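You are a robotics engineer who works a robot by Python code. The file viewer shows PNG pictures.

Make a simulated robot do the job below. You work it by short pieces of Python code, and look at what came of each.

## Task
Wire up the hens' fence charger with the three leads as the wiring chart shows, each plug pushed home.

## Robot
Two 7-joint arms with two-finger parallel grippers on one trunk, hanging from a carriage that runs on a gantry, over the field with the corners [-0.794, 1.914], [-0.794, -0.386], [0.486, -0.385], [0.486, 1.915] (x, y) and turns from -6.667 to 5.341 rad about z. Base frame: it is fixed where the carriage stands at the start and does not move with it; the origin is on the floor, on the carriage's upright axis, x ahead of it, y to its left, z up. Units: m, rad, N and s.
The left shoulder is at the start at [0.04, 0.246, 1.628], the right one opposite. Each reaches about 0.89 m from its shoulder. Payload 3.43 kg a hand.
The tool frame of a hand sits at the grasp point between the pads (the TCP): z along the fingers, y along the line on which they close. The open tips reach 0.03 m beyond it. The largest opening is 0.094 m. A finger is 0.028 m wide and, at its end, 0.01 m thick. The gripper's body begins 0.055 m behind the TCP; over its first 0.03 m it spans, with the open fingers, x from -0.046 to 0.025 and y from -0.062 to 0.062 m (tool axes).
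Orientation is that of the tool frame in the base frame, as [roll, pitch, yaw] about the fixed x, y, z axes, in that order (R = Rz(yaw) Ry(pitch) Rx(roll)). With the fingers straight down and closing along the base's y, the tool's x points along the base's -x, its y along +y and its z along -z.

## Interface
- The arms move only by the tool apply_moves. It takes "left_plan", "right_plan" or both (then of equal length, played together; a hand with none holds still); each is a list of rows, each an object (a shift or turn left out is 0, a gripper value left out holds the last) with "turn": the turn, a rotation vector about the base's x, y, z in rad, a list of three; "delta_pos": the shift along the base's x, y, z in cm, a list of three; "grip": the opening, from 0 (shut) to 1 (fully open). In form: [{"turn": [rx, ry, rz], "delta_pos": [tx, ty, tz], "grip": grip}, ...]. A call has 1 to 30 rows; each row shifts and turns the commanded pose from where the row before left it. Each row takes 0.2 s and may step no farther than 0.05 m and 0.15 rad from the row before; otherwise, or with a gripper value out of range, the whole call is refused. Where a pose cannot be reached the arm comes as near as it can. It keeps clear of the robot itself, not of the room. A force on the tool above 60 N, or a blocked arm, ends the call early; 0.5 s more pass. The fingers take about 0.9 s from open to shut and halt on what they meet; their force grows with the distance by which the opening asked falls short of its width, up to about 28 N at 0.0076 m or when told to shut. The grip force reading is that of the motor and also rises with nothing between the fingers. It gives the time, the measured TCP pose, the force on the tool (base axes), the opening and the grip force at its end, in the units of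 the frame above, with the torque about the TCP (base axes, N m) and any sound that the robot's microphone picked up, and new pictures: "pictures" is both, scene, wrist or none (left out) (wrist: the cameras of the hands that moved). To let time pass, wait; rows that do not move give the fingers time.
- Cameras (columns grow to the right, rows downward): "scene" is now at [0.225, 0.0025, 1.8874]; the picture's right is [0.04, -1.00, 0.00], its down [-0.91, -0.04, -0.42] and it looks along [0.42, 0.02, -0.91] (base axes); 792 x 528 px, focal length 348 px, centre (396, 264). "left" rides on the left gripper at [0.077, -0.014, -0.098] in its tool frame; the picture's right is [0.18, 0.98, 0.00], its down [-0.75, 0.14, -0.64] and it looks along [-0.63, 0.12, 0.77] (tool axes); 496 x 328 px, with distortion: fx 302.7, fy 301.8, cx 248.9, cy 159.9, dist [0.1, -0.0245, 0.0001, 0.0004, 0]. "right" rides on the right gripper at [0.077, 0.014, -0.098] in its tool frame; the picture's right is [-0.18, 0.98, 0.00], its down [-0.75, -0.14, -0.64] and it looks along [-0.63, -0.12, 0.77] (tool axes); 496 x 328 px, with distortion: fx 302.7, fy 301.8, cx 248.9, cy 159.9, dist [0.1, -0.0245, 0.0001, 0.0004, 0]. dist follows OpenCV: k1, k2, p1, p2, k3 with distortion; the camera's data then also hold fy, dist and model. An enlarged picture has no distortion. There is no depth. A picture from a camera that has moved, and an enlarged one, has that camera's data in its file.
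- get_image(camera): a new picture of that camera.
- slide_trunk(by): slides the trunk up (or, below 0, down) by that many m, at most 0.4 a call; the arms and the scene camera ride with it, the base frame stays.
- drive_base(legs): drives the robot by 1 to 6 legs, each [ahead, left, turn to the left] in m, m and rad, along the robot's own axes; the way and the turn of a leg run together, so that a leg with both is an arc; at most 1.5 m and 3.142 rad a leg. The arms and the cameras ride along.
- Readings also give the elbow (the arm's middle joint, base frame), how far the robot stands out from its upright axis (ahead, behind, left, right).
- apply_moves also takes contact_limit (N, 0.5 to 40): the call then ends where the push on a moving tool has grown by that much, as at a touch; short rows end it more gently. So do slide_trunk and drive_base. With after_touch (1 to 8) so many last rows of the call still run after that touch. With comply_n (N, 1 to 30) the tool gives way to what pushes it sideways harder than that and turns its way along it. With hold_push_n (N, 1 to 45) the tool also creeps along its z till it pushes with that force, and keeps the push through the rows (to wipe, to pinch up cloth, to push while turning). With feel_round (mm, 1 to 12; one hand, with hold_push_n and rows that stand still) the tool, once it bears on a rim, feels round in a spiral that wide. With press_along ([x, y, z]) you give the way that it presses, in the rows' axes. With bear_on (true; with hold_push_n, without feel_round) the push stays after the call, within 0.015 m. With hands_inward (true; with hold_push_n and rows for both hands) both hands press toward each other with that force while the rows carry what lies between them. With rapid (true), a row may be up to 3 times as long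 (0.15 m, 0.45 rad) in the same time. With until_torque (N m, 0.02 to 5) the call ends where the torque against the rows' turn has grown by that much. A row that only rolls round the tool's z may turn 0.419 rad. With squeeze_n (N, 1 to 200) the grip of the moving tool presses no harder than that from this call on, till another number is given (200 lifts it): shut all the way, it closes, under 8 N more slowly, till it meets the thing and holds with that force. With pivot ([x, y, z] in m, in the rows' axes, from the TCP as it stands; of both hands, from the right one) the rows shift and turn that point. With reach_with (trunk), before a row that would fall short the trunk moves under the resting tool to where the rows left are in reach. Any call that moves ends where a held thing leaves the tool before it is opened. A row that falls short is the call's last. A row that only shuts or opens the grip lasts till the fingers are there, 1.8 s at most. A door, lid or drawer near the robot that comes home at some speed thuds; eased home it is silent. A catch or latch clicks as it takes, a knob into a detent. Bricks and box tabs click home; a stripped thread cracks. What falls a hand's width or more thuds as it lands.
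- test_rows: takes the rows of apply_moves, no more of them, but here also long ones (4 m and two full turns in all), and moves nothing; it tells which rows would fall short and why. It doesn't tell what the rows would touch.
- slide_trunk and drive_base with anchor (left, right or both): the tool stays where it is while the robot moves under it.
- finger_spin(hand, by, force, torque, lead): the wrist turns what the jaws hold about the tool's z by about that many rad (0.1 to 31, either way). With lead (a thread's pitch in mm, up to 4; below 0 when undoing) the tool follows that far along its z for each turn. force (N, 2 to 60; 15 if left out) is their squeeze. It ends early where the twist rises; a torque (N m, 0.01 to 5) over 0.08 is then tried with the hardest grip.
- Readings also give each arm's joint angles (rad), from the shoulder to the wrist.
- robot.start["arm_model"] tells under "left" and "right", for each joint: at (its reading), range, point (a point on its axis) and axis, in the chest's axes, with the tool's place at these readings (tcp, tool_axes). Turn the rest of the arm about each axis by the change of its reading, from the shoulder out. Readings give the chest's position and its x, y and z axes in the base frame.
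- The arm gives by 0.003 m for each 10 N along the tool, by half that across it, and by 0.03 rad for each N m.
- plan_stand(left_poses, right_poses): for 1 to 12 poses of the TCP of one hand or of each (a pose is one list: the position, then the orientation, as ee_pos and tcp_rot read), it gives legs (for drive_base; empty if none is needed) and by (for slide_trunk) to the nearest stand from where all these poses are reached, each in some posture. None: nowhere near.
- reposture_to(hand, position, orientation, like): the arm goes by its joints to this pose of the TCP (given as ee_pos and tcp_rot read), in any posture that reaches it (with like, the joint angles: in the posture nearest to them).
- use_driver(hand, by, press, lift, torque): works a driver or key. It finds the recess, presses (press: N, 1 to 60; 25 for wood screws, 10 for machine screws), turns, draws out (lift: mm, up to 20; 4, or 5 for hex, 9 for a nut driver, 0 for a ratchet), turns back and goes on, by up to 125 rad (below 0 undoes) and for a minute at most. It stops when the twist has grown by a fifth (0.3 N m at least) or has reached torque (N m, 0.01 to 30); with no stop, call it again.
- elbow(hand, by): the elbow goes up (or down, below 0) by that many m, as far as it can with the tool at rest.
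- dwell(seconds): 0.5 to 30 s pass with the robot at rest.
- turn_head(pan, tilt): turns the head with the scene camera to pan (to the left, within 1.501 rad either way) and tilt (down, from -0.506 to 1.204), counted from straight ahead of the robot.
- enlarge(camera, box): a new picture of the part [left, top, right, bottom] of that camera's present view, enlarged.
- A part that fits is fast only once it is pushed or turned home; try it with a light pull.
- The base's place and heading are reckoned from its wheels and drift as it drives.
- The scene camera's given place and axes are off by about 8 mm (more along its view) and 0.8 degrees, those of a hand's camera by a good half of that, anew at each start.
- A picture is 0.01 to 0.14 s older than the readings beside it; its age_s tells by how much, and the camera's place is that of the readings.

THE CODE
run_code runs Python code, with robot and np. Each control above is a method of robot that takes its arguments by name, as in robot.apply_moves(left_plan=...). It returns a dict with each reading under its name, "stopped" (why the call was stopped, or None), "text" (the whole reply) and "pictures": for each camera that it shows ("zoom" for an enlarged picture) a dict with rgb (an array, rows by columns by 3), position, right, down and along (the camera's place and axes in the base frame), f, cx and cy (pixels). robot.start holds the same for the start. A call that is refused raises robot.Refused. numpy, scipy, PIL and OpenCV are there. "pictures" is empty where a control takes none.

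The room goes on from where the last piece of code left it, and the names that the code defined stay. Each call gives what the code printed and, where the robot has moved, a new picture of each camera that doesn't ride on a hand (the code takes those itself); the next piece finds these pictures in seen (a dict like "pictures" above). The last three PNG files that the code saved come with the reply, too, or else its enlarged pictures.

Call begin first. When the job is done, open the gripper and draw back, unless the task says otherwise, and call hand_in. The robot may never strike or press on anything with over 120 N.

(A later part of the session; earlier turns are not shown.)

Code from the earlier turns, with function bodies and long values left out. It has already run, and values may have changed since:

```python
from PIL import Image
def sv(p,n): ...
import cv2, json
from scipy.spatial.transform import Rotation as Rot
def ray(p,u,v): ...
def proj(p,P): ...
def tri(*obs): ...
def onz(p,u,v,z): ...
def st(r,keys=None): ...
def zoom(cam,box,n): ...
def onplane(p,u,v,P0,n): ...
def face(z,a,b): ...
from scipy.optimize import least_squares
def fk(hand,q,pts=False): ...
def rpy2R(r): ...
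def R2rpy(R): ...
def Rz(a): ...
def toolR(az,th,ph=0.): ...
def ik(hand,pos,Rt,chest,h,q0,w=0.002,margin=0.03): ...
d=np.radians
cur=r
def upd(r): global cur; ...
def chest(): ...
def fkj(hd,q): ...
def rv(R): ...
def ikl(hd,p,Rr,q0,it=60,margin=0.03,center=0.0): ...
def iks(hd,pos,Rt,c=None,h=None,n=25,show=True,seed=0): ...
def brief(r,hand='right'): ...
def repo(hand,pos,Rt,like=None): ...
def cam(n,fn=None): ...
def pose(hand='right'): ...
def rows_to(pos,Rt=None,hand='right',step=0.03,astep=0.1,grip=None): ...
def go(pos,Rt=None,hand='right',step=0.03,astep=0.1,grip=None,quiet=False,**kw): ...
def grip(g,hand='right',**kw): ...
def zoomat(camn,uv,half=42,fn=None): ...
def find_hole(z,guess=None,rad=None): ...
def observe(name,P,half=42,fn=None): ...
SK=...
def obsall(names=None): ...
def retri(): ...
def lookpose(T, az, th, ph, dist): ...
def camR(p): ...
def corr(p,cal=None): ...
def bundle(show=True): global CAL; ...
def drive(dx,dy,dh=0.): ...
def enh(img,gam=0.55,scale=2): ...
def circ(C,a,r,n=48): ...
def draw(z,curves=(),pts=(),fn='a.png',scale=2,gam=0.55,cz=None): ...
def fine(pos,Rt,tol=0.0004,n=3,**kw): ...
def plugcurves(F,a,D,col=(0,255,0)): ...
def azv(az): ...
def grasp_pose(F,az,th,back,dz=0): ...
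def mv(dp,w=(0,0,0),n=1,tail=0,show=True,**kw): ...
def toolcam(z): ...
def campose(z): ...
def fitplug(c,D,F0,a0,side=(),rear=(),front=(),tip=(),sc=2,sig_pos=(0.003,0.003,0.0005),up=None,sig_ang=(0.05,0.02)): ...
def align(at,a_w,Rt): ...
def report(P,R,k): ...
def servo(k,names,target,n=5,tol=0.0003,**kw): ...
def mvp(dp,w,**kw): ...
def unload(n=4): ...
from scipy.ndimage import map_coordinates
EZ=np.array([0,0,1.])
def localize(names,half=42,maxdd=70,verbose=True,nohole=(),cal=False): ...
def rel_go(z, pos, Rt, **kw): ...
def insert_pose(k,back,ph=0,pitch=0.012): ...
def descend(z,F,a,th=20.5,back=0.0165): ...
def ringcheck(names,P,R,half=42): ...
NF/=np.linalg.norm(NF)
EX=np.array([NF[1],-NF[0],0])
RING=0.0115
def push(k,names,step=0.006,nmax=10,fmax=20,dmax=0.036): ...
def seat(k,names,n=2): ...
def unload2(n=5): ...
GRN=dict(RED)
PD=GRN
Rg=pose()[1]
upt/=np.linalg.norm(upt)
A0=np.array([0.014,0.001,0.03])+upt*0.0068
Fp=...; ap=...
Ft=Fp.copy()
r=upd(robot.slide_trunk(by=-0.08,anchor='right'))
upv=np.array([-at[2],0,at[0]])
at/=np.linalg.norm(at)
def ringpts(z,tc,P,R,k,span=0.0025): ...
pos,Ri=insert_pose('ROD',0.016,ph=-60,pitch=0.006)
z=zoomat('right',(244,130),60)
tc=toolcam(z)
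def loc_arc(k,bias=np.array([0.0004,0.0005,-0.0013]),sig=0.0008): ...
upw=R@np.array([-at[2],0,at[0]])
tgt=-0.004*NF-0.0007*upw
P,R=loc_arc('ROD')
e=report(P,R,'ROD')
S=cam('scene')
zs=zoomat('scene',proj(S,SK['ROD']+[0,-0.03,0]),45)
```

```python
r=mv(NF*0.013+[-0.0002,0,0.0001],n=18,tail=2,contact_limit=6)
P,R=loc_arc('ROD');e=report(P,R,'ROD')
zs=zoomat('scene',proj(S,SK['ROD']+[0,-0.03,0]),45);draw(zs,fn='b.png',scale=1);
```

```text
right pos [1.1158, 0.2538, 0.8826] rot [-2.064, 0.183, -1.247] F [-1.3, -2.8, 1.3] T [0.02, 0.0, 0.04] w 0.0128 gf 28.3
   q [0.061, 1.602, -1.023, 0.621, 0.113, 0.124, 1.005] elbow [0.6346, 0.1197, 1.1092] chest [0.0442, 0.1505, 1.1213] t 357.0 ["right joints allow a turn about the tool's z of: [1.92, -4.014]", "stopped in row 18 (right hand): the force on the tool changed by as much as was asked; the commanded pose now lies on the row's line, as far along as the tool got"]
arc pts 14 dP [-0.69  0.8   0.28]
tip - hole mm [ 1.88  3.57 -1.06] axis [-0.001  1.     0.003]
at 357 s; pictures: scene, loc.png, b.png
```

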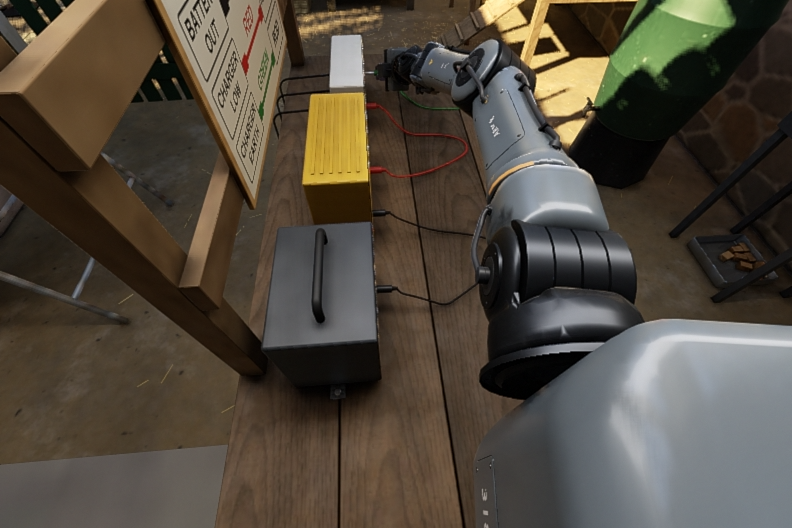

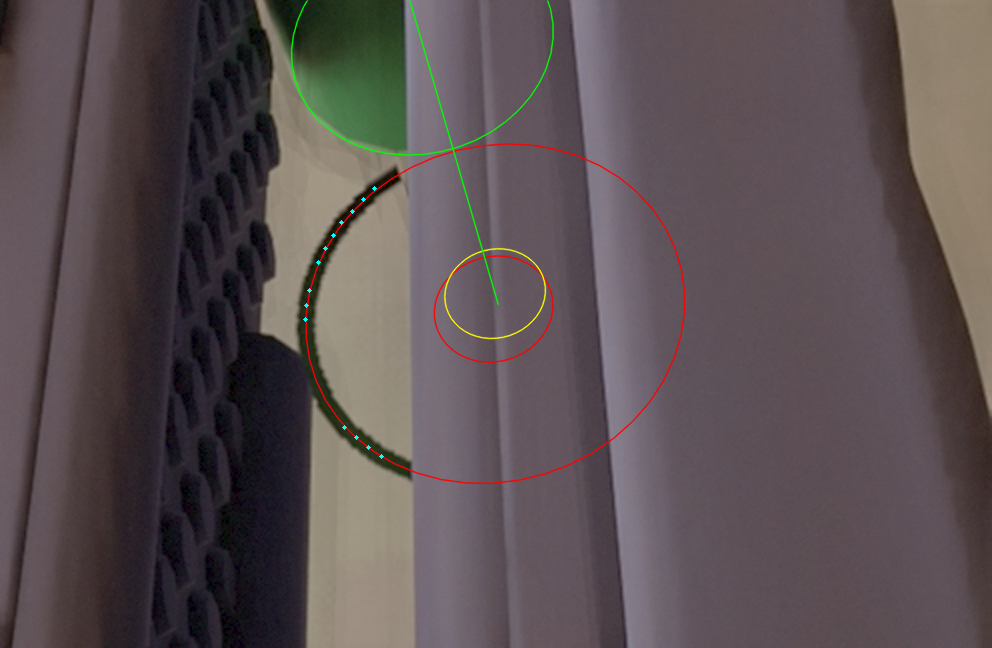

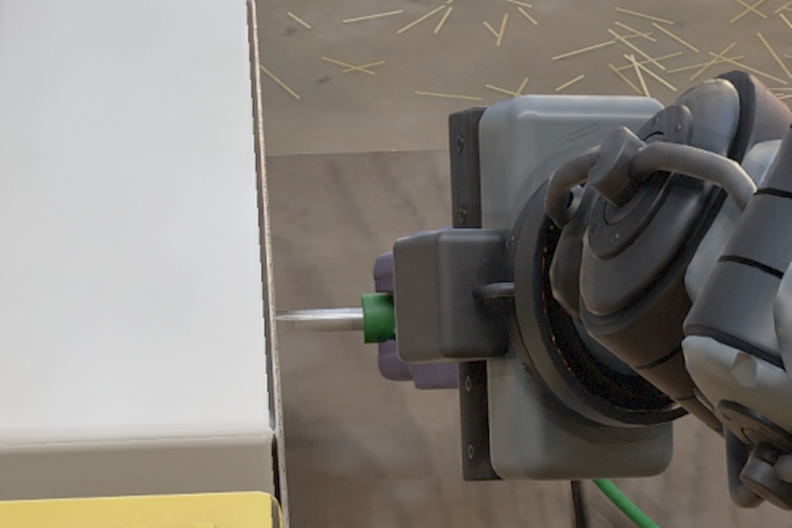

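```python
mv(upw*0.0012,n=2,tail=2)
P,R=loc_arc('ROD');e=report(P,R,'ROD')
r=mv(NF*0.006,n=10,tail=3,contact_limit=7)
P,R=loc_arc('ROD');e=report(P,R,'ROD')
zs=zoomat('scene',proj(S,SK['ROD']+[0,-0.03,0]),45);draw(zs,fn='b.png',scale=1);
```

```text
right pos [1.1152, 0.255, 0.8813] rot [-2.062, 0.185, -1.247] F [1.0, -0.1, 0.1] T [0.05, -0.01, 0.0] w 0.0128 gf 28.2
   q [0.058, 1.609, -1.03, 0.632, 0.119, 0.117, 1.016] elbow [0.6359, 0.1204, 1.1053] chest [0.0444, 0.151, 1.1213] t 358.0 ["right joints allow a turn about the tool's z of: [1.92, -4.538]"]
arc pts 11 dP [-0.41  0.43  0.33]
tip - hole mm [ 1.39  4.96 -0.68] axis [0.001 1.    0.006]
right pos [1.116, 0.2597, 0.8822] rot [-2.065, 0.191, -1.24] F [-1.9, -0.6, 0.4] T [0.0, 0.03, 0.06] w 0.0128 gf 28.2
   q [0.077, 1.592, -0.997, 0.609, 0.098, 0.138, 0.97] elbow [0.6312, 0.1231, 1.1046] chest [0.0441, 0.151, 1.1213] t 360.8 ["right joints allow a turn about the tool's z of: [1.92, -4.014]"]
arc pts 6 dP [-1.12  0.52  0.26]
tip - hole mm [ 0.77  9.61 -0.35] axis [-0.007  1.     0.009]
at 361 s; pictures: scene, loc.png, b.png
```

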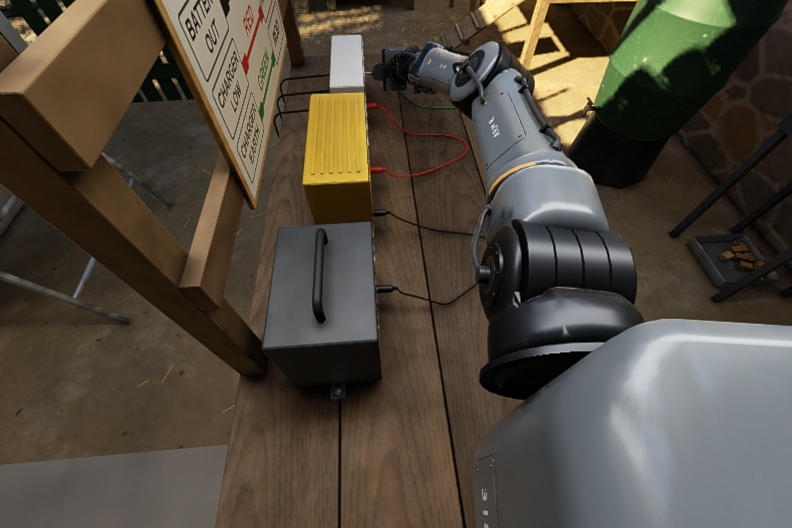

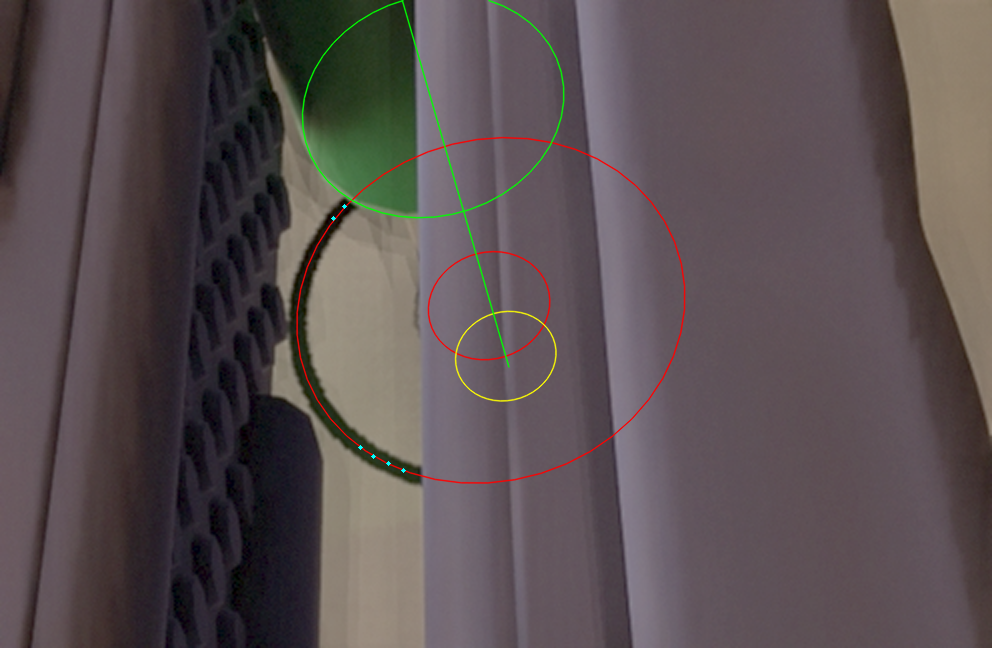

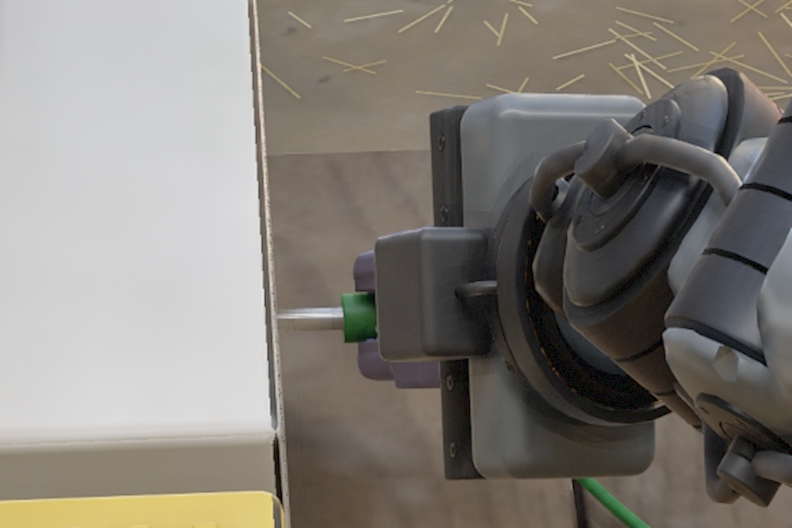

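```python
_loc=localize
def localize(names,**kw):
    if names is None:
        P0,R0=pose();return P0+np.array([0,0.001,-0.001]),R0
    return _loc(names,**kw)
P,R=push('ROD',None,step=0.006,nmax=8,fmax=20)
brief(cur)
zs=zoomat('scene',proj(S,SK['ROD']+[0,-0.03,0]),45);draw(zs,fn='b.png',scale=1)
zs=zoomat('scene',proj(S,SK['ROD']+[-0.1,-0.08,0]),110);draw(zs,fn='c.png',scale=1)
z=zoomat('right',(244,130),60);tc=toolcam(z);draw(z,plugcurves(Ft,at,PD),cz=tc,fn='a.png',gam=0.5);
```

```text
0 tip [ 1.6 16.1 -0.4] axis [0.006 1.    0.001] F [0.3, -2.6, 0.9] T [0.0, -0.02, -0.08] w 0.0128 []
1 tip [ 1.5 18.2 -0.6] axis [ 0.     1.    -0.001] F [-0.8, -5.2, -0.1] T [-0.06, 0.04, -0.1] w 0.0128 []
2 tip [ 1.5 22.2  0.8] axis [ 0.01   1.    -0.005] F [-0.6, -12.7, 1.3] T [-0.07, -0.01, -0.21] w 0.0128 []
3 tip [ 0.8 28.   0.5] axis [-0.003  1.     0.001] F [-3.4, -10.8, -1.6] T [-0.21, 0.04, -0.26] w 0.0128 []
4 tip [ 1.2 31.5 -0.4] axis [0.004 1.    0.001] F [0.0, -14.2, -0.7] T [-0.26, 0.03, -0.42] w 0.0128 ['heard: snap']
right pos [1.1141, 0.2823, 0.8823] rot [-2.064, 0.182, -1.252] F [0.0, -14.2, -0.7] T [-0.26, 0.03, -0.42] w 0.0128 gf 27.9
   q [0.161, 1.562, -0.89, 0.62, -0.026, 0.099, 0.798] elbow [0.6324, 0.1289, 1.0985] chest [0.045, 0.1486, 1.1206] t 370.8 ["right joints allow a turn about the tool's z of: [2.269, -3.665]", 'heard: snap']
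at 371 s; pictures: scene, b.png, c.png, a.png
```

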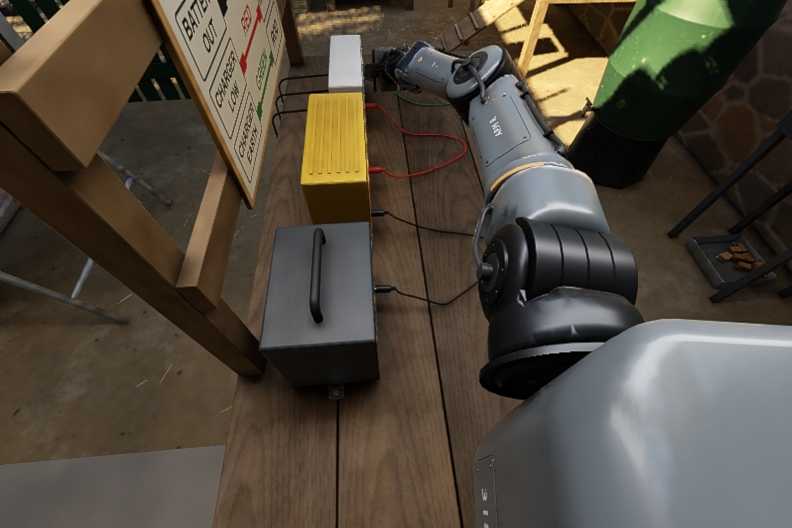

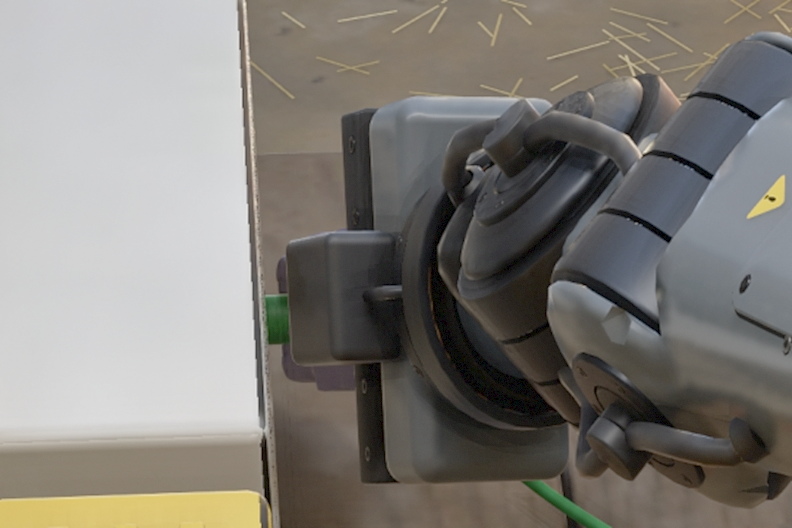

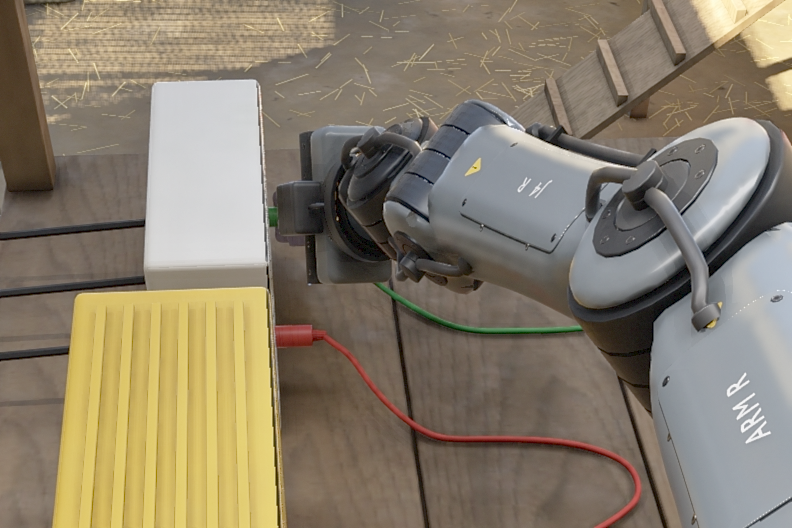

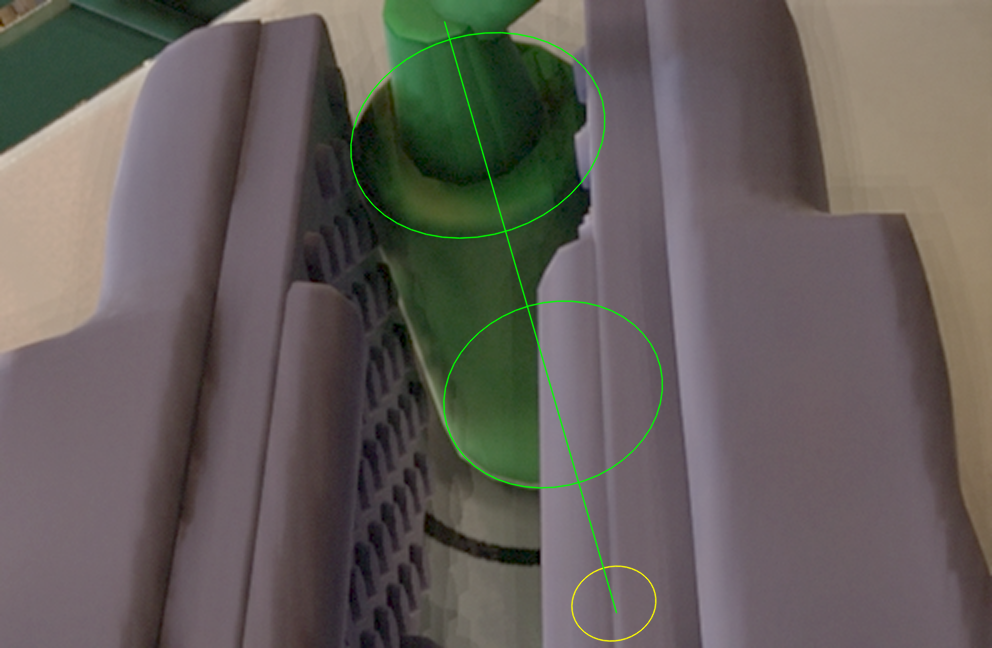

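```python
seat('ROD',None)
unload2()
grip(0.3)
P0,R0=pose();mv(-R0[:,2]*0.055+[0,0,0.003],n=8,contact_limit=5)
p=cam('right','r.png');z=zoomat('right',proj(corr(p),SK['ROD']+[0,-0.012,0]),50);draw(z,fn='a.png')
zs=zoomat('scene',proj(S,SK['ROD']+[0,-0.02,0]),45);draw(zs,fn='b.png',scale=1);
```

```text
seat tip [ 1.1 31.6 -0.6] F [-3.1, -18.8, 0.9] []
seat tip [ 1.6 31.7 -0.8] F [-6.5, -24.5, 1.5] []
F [3.3, -2.0, -2.9] [-0.15, -0.01, -0.25] [-0.005  1.     0.007]
F [1.3, 0.4, -0.6] [-0.05, 0.08, -0.07] [-0.003  1.     0.007]
right pos [1.114, 0.2825, 0.8817] rot [-2.063, 0.178, -1.245] F [-0.5, 0.5, 0.5] T [-0.01, 0.01, 0.01] w 0.0288 gf 0.0
   q [0.129, 1.574, -0.904, 0.63, 0.0, 0.101, 0.834] elbow [0.6368, 0.1281, 1.0992] chest [0.0437, 0.152, 1.1211] t 377.4 ["right joints allow a turn about the tool's z of: [2.094, -3.84]"]
right pos [1.0673, 0.261, 0.9112] rot [-2.063, 0.178, -1.245] F [0.0, -0.2, 0.1] T [-0.02, 0.03, -0.03] w 0.0288 gf 0.0
   q [0.082, 1.876, -1.251, 1.068, 0.197, -0.105, 1.185] elbow [0.6224, 0.1092, 1.1963] chest [0.0436, 0.152, 1.1211] t 380.1 ["right joints allow a turn about the tool's z of: [3.665, -5.061]"]
at 380 s; pictures: scene, r.png, a.png, b.png
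```

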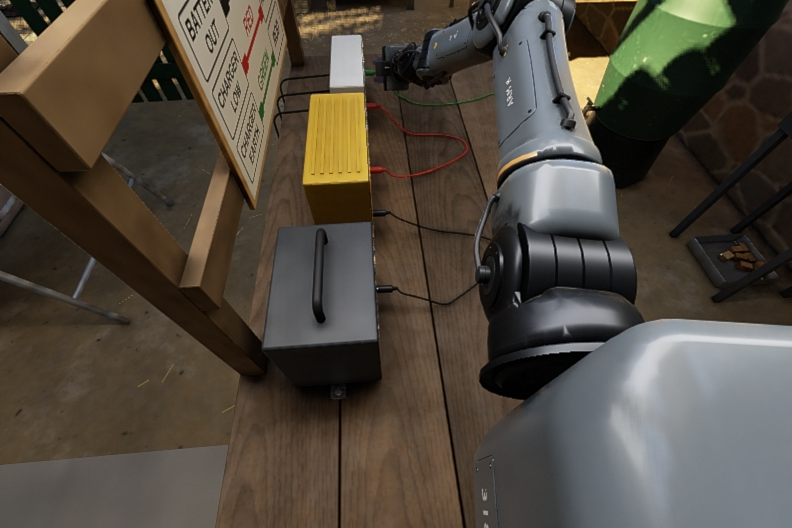

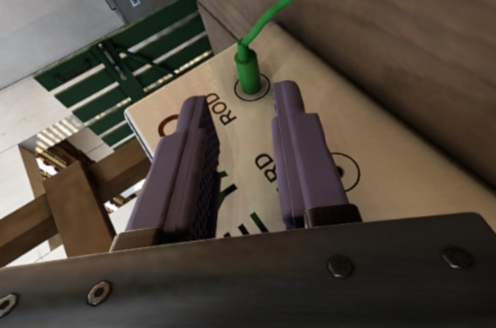

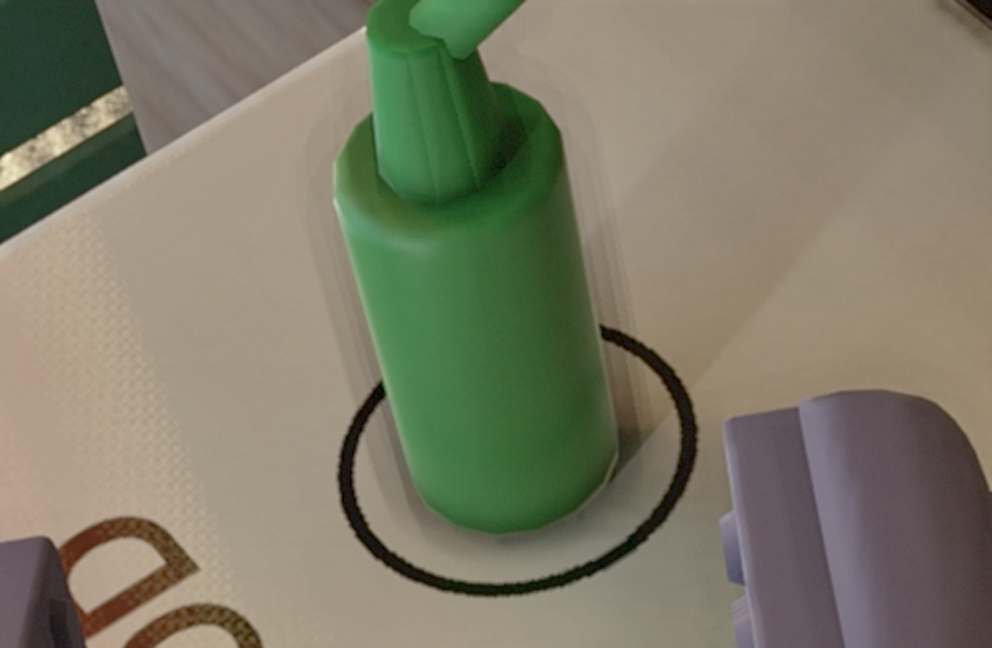

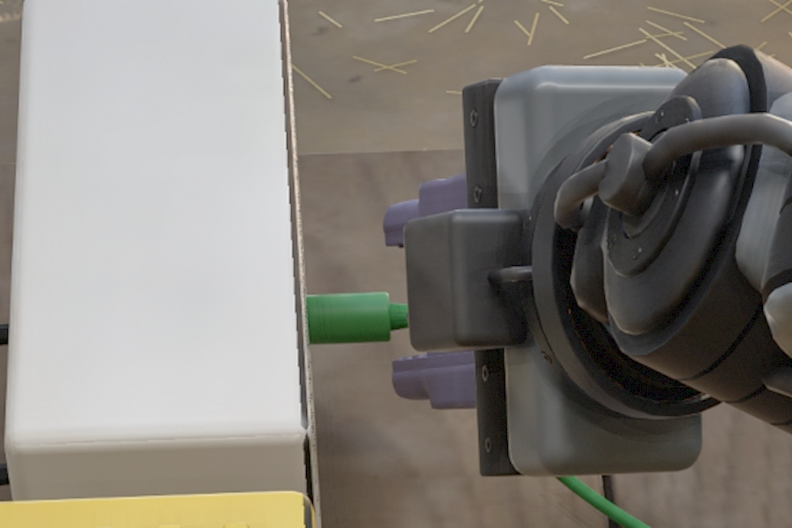

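```python
go([1.0,0.18,0.98],toolR(d(90),d(20),d(-50)),step=0.02,quiet=True)
r=upd(robot.slide_trunk(by=0.15));brief(r)
go([0.85,0.08,1.05],toolR(d(125),d(10),d(-10)),step=0.03,quiet=True,grip=0.9)
T=np.array([0.70,-0.05,0.825])
pos,Rt=lookpose(T,180,-10,0,0.2)
print(pos,robot.test_rows(right_plan=rows_to(pos,Rt))['text'])
go(pos,Rt);p1=cam('right');draw(p1,fn='r.png',gam=0.8);
```

```text
right pos [0.9998, 0.1813, 1.1306] rot [-2.241, 0.224, -1.295] F [-0.1, -0.5, 0.2] T [0.0, 0.01, -0.01] w 0.0288 gf 0.1
   q [0.15, 2.239, -1.529, 1.414, 0.319, 0.047, 1.356] elbow [0.5725, 0.085, 1.4544] chest [0.0434, 0.1521, 1.2711] t 384.2 []
[ 0.7955 -0.0729  0.9992] every row is in reach
right pos [0.7948, -0.0738, 0.9965] rot [3.137, -0.177, 0.007] F [0.0, -0.1, -0.2] T [0.04, -0.01, -0.02] w 0.085 gf 0.0
   q [-0.253, 2.082, -2.073, 1.566, 0.789, 0.319, -0.012] elbow [0.6048, 0.1275, 1.4124] chest [0.0435, 0.1522, 1.2708] t 389.1 ["right joints allow a turn about the tool's z of: [4.189, -3.142]"]
   err 0.003 None
at 389 s; pictures: scene, r.png
```

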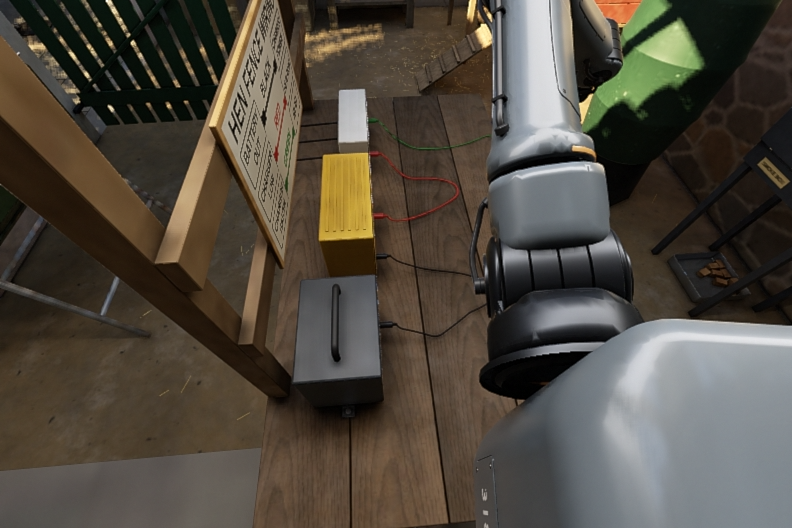

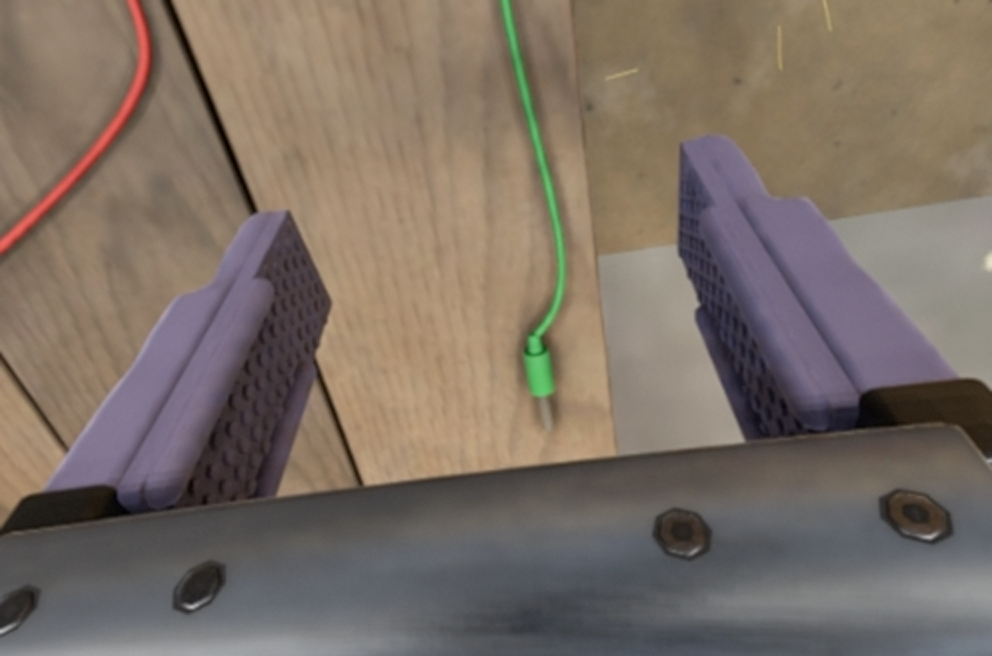

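```python
c=corr(p1)
Fr=onz(c,542/2,391/2,0.8255);tp_=onz(c,549/2,428/2,0.8255);re_=onz(c,536/2,353/2,0.8255);print(Fr,tp_,re_,onz(c,605/2,360/2,0.8185))
a2=(tp_-re_)/np.linalg.norm(tp_-re_);az2=np.degrees(np.arctan2(a2[1],a2[0]))%360;print(az2)
pos,Rt=grasp_pose(Fr,az2,20.5,0.017,0.03)
print(robot.test_rows(right_plan=rows_to(pos,Rt))['text'])
go(pos+[0,0,0.025],Rt,grip=0.28,quiet=True);go(pos,Rt)
p=cam('right','r.png');z=zoomat('right',proj(corr(p),Fr),75)
draw(z,plugcurves(Fr,a2,GRN),cz=corr(z),fn='a.png',gam=0.7);
```

```text
[ 0.6503 -0.0712  0.8255] [ 0.6238 -0.0716  0.8255] [ 0.6755 -0.0715  0.8255] [ 0.6608 -0.1077  0.8185]
180.17576572961033
every row is in reach
right pos [0.6788, -0.0701, 0.8827] rot [-3.141, 0.355, 0.005] F [-0.1, 0.2, 0.0] T [0.02, -0.01, -0.01] w 0.0259 gf 0.1
   q [-0.307, 1.84, -1.932, 1.496, 0.684, 0.668, -0.026] elbow [0.6286, 0.1103, 1.3342] chest [0.0434, 0.1522, 1.2708] t 391.4 ["right joints allow a turn about the tool's z of: [4.189, -3.142]"]
   err 0.0017 None
at 391 s; pictures: scene, r.png, a.png
```

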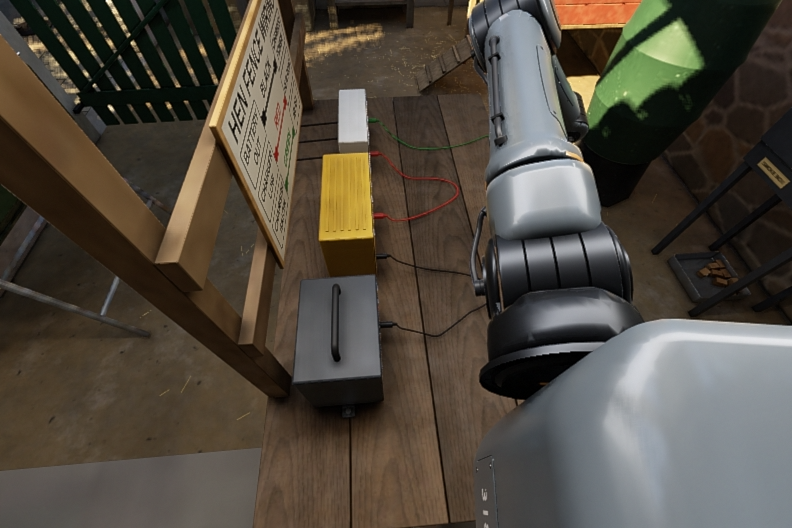

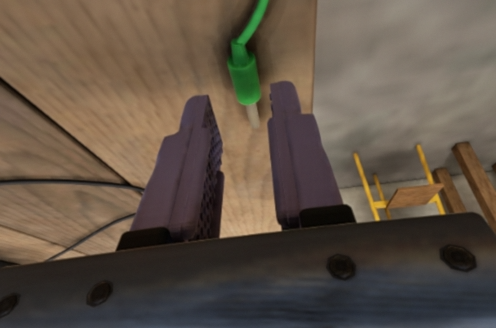

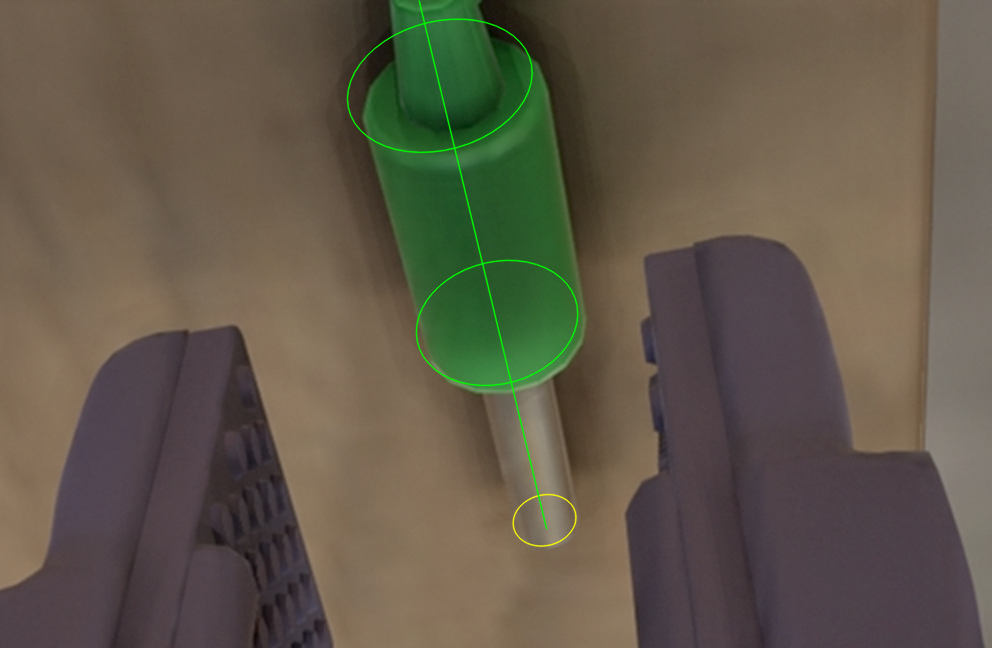

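```python
cz=corr(z)
G2,aG=fitplug(cz,GRN,Fr,a2,side=[(377,170),(402,270),(425,345),(552,115),(570,220),(584,310)],rear=[(363,118),(370,88),(490,38),(520,44),(540,66)],front=[(435,368),(460,387),(495,393),(550,379),(580,348)],tip=[(547,527)],sig_pos=(0.005,0.005,0.0005),sig_ang=(0.1,0.01))
print(G2,aG)
z=descend(z,G2,aG,back=0.0166)
```

```text
fit [ 0.0018  0.0005 -0.0004 -0.0145 -0.01  ] res [ 0.03  0.19 -0.02  0.02  0.08  0.02  0.05 -0.07 -0.27  0.15 -0.04 -0.05
 -0.07 -0.17 -0.    0.04 -0.04 -0.04  0.04]
[ 0.6485 -0.0717  0.8251] [-0.9999  0.0114 -0.01  ]
right pos [0.6763, -0.0724, 0.8572] rot [-3.141, 0.355, -0.011] F [0.1, 0.6, 0.2] T [-0.03, -0.01, -0.02] w 0.0259 gf 0.0
   q [-0.288, 1.773, -1.936, 1.445, 0.679, 0.646, 0.0] elbow [0.6279, 0.1062, 1.3108] chest [0.0435, 0.1521, 1.2708] t 392.9 ["right joints allow a turn about the tool's z of: [4.189, -3.142]"]
right pos [0.6766, -0.0735, 0.853] rot [3.14, 0.353, -0.01] F [-0.1, -0.2, 0.8] T [0.0, -0.01, -0.03] w 0.0259 gf 0.0
   q [-0.284, 1.763, -1.937, 1.433, 0.679, 0.646, 0.005] elbow [0.6309, 0.1018, 1.3071] chest [0.0435, 0.1521, 1.2708] t 394.6 ["right joints allow a turn about the tool's z of: [4.189, -3.142]", "stopped in row 6 (right hand): the force on the tool changed by as much as was asked; the commanded pose now lies on the row's line, as far along as the tool got"]
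right pos [0.6766, -0.0735, 0.853] rot [3.14, 0.355, -0.012] F [-0.5, -0.2, 3.4] T [-0.01, 0.0, 0.0] w 0.0258 gf 0.1
   q [-0.284, 1.761, -1.937, 1.433, 0.679, 0.646, 0.005] elbow [0.6309, 0.1018, 1.3071] chest [0.0436, 0.1521, 1.2708] t 395.3 ["right joints allow a turn about the tool's z of: [4.189, -3.142]"]
corner [ 0.6809 -0.0736  0.8197]
at 395 s; pictures: scene, c.png
```

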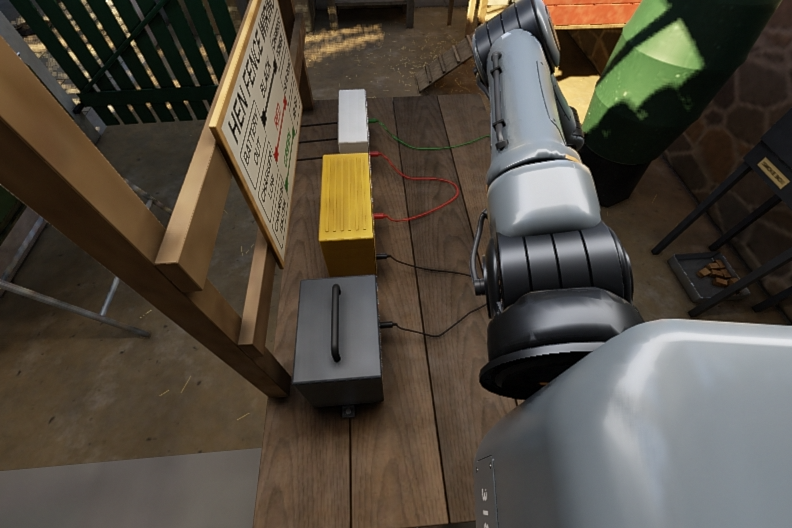

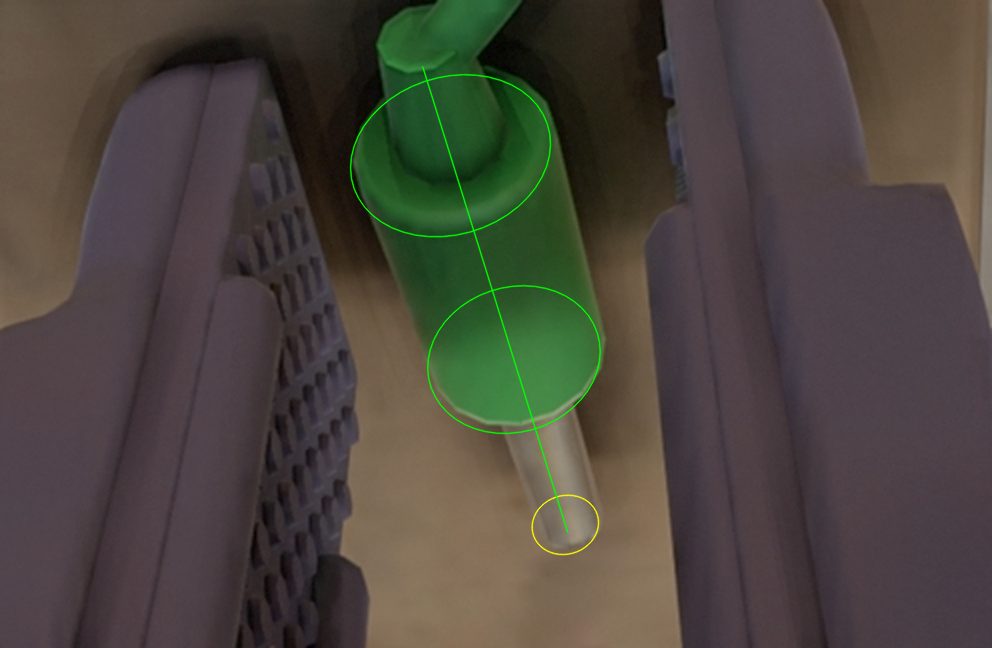

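```python
tc=toolcam(z);Rg=pose()[1]
upt=Rg.T@EZ;upt[1]=0;upt/=np.linalg.norm(upt);at=np.array([upt[2],0,-upt[0]])
A0=np.array([0.014,0.001,0.03])+upt*0.0068;Ft=A0+at*0.031
Fp,ap=fitplug(tc,GRN,Ft,at,side=[(372,220),(402,300),(428,370),(562,165),(583,250),(602,330)],rear=[(353,160),(360,120),(487,66),(520,77),(547,103)],front=[(440,395),(465,416),(502,424),(570,406),(598,370)],tip=[(566,526)],up=upt,sig_pos=(0.003,0.002,0.0005),sig_ang=(0.05,0.01))
print(Fp,ap,np.degrees(np.arcsin(ap[2])))
grip(0.0)
mv([0,0.005,0.05],n=8)
Ft=Fp.copy();Ft[1]=0.001;at=ap.copy();at[1]=0;at/=np.linalg.norm(at)
z=zoomat('right',(244,130),60);tc=toolcam(z);draw(z,plugcurves(Ft,at,GRN),cz=tc,fn='a.png',gam=0.5)
pos,Ri=insert_pose('EARTH',0.05,ph=0,pitch=0.006)
print(pos,robot.test_rows(right_plan=rows_to(pos,Ri,astep=0.07))['text'])
go([0.675,0.06,0.935],toolR(d(130),d(20)),step=0.012,astep=0.07)
go(pos+[0,0,0.01],Ri,step=0.012,astep=0.07)
pos,Ri=insert_pose('EARTH',0.018,ph=0,pitch=0.006);go(pos+Ri[:,1]*0.010,Ri,step=0.01)
P,R=localize(['POWER','EARTH','LOW','HIGH'],nohole=('POWER','LOW','EARTH'));e=report(P,R,'EARTH');p=cam('right','r.png')
```

```text
fit [-0.0002 -0.002  -0.0007 -0.0043 -0.0026] res [-0.03 -0.04 -0.02 -0.1   0.01  0.06 -0.09  0.09 -0.2  -0.12 -0.02 -0.08
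 -0.13 -0.28  0.01 -0.    0.06  0.13  0.06]
[-0.017 -0.001  0.035] [-0.9367 -0.0043  0.35  ] 20.48593589437255
right pos [0.6778, -0.0735, 0.8534] rot [-3.141, 0.361, -0.015] F [2.1, -0.3, 2.7] T [0.0, 0.03, 0.0] w 0.0123 gf 28.0
   q [-0.283, 1.758, -1.941, 1.426, 0.684, 0.654, 0.016] elbow [0.6272, 0.103, 1.307] chest [0.0439, 0.152, 1.2708] t 396.1 ["right joints allow a turn about the tool's z of: [4.189, -3.142]"]
right pos [0.6772, -0.0682, 0.9006] rot [-3.141, 0.361, -0.014] F [-0.1, 0.2, -0.4] T [-0.01, -0.01, -0.02] w 0.0123 gf 27.4
   q [-0.311, 1.881, -1.946, 1.531, 0.705, 0.686, -0.009] elbow [0.6231, 0.1184, 1.3492] chest [0.0435, 0.1522, 1.2708] t 398.0 ["right joints allow a turn about the tool's z of: [4.189, -3.142]"]
[0.6748 0.201  0.894 ] every row is in reach
right pos [0.6745, 0.0597, 0.9349] rot [3.136, 0.344, -0.876] F [-0.1, 0.0, -0.4] T [-0.02, 0.01, 0.0] w 0.0123 gf 28.3
   q [-0.072, 2.14, -1.869, 1.822, 0.593, 0.595, 0.787] elbow [0.5935, 0.1149, 1.4269] chest [0.0435, 0.1521, 1.2708] t 401.1 ["right joints allow a turn about the tool's z of: [2.793, -4.014]"]
   err 0.0006 None
right pos [0.6746, 0.204, 0.9045] rot [-3.142, 0.37, -1.568] F [-0.5, 0.7, -0.6] T [-0.03, -0.02, 0.0] w 0.0123 gf 28.0
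   q [0.058, 2.145, -1.566, 2.012, 0.307, 0.18, 1.473] elbow [0.5922, 0.1024, 1.4299] chest [0.0434, 0.1521, 1.2714] t 404.1 ["right joints allow a turn about the tool's z of: [1.571, -4.712]"]
   err 0.0031 None
right pos [0.6644, 0.2312, 0.8935] rot [3.141, 0.362, -1.565] F [-0.3, 0.3, 0.9] T [0.04, 0.01, 0.02] w 0.0123 gf 27.4
   q [0.054, 2.115, -1.473, 2.03, 0.223, 0.124, 1.496] elbow [0.5946, 0.1051, 1.4203] chest [0.0435, 0.1521, 1.2714] t 405.4 ["right joints allow a turn about the tool's z of: [1.571, -4.712]"]
   err 0.0019 None
loc ['HIGH'] {'POWER': 43, 'EARTH': 12, 'LOW': 16, 'HIGH': 72} dP mm [ 0.  -0.7 -2.1] dR [ 0.0024  0.003  -0.0027] ring rms mm 0.03
tip - hole mm [-10.61 -20.12  -2.95] axis [-0.003  1.     0.007]
at 405 s; pictures: scene, a.png, loc.png, r.png
```

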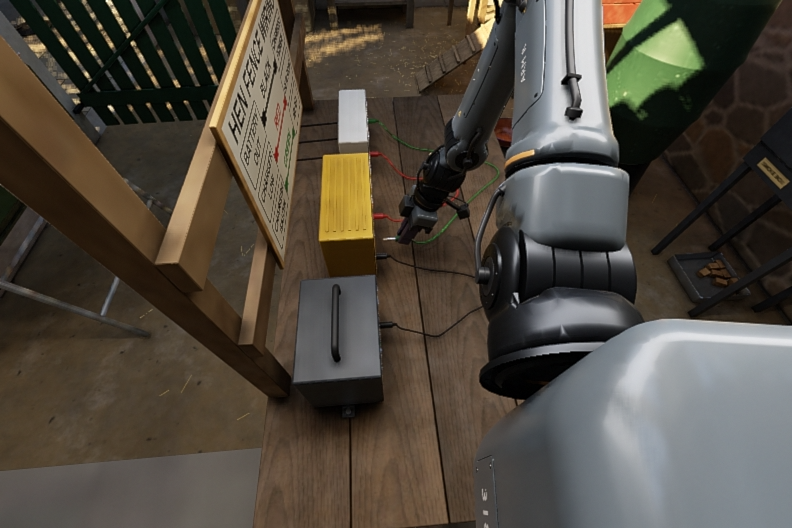

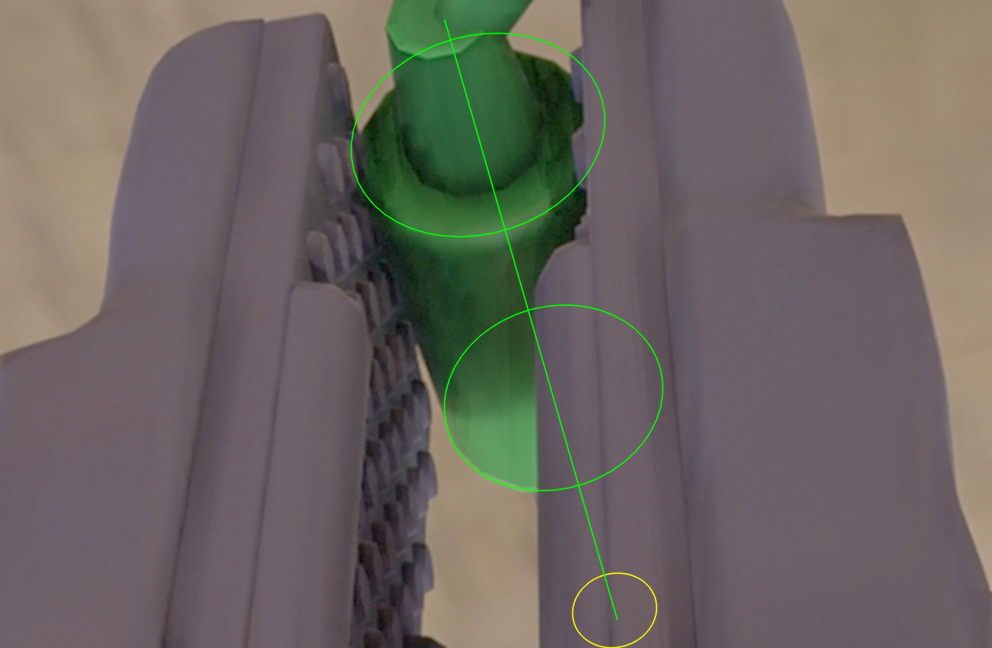

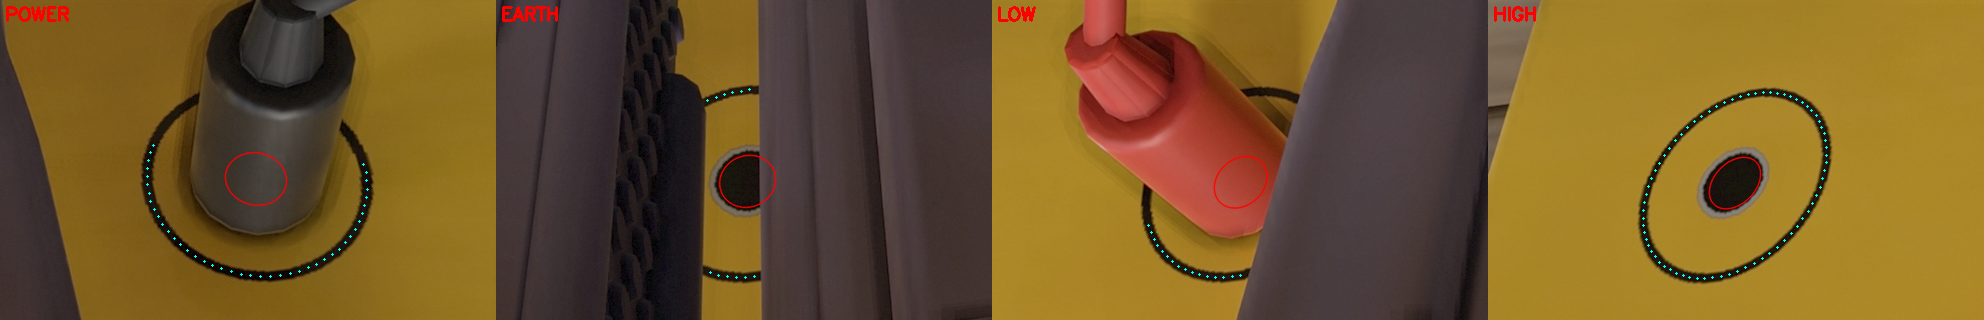

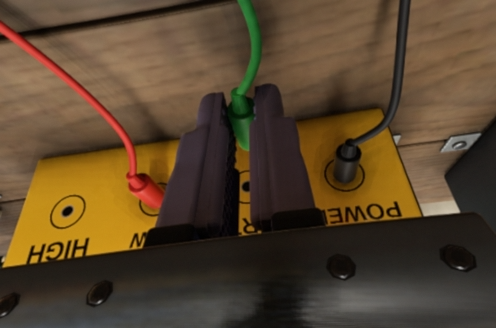

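```python
upv=np.array([-at[2],0,at[0]]);at=at-0.02*upv;at/=np.linalg.norm(at);Ft=Ft+0.0003*upv
a=pose()[1]@at;mvp([0,0,0],np.cross(a,NF+[0,0,0.004]),n=1,tail=1,show=False)
NM=['POWER','HIGH'];_l2=localize
def localize(names,**kw):
    kw['nohole']=('POWER','LOW','EARTH');return _l2(names,**kw)
P,R=servo('EARTH',NM,np.array([0.0,-0.002,-0.0006]),n=8,tol=0.00055)
r=mv(NF*0.010,n=14,tail=2,contact_limit=6)
P,R=localize(NM);e=report(P,R,'EARTH')
S=cam('scene');zs=zoomat('scene',proj(S,SK['EARTH']+[0,-0.03,0]),60);draw(zs,fn='b.png',scale=1);
```

```text
tip - hole mm [-10.32 -20.06  -1.73] axis [0.007 1.    0.004]
tip - hole mm [ 0.11 -1.46 -0.12] axis [0.006 1.    0.004]
right pos [0.6743, 0.257, 0.8932] rot [-3.14, 0.38, -1.575] F [-0.4, -0.3, -0.7] T [0.02, 0.0, -0.03] w 0.0123 gf 27.8
   q [0.066, 2.096, -1.403, 1.997, 0.169, 0.131, 1.534] elbow [0.5943, 0.1049, 1.412] chest [0.0435, 0.1521, 1.2714] t 410.8 ["right joints allow a turn about the tool's z of: [1.571, -4.887]"]
loc ['HIGH'] {'POWER': 46, 'HIGH': 72} dP mm [-0.3 -0.6 -1.3] dR [ 0.0032  0.003  -0.0017] ring rms mm 0.03
tip - hole mm [ 0.11  6.75 -1.08] axis [0.006 1.    0.005]
at 411 s; pictures: scene, loc.png, b.png
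```

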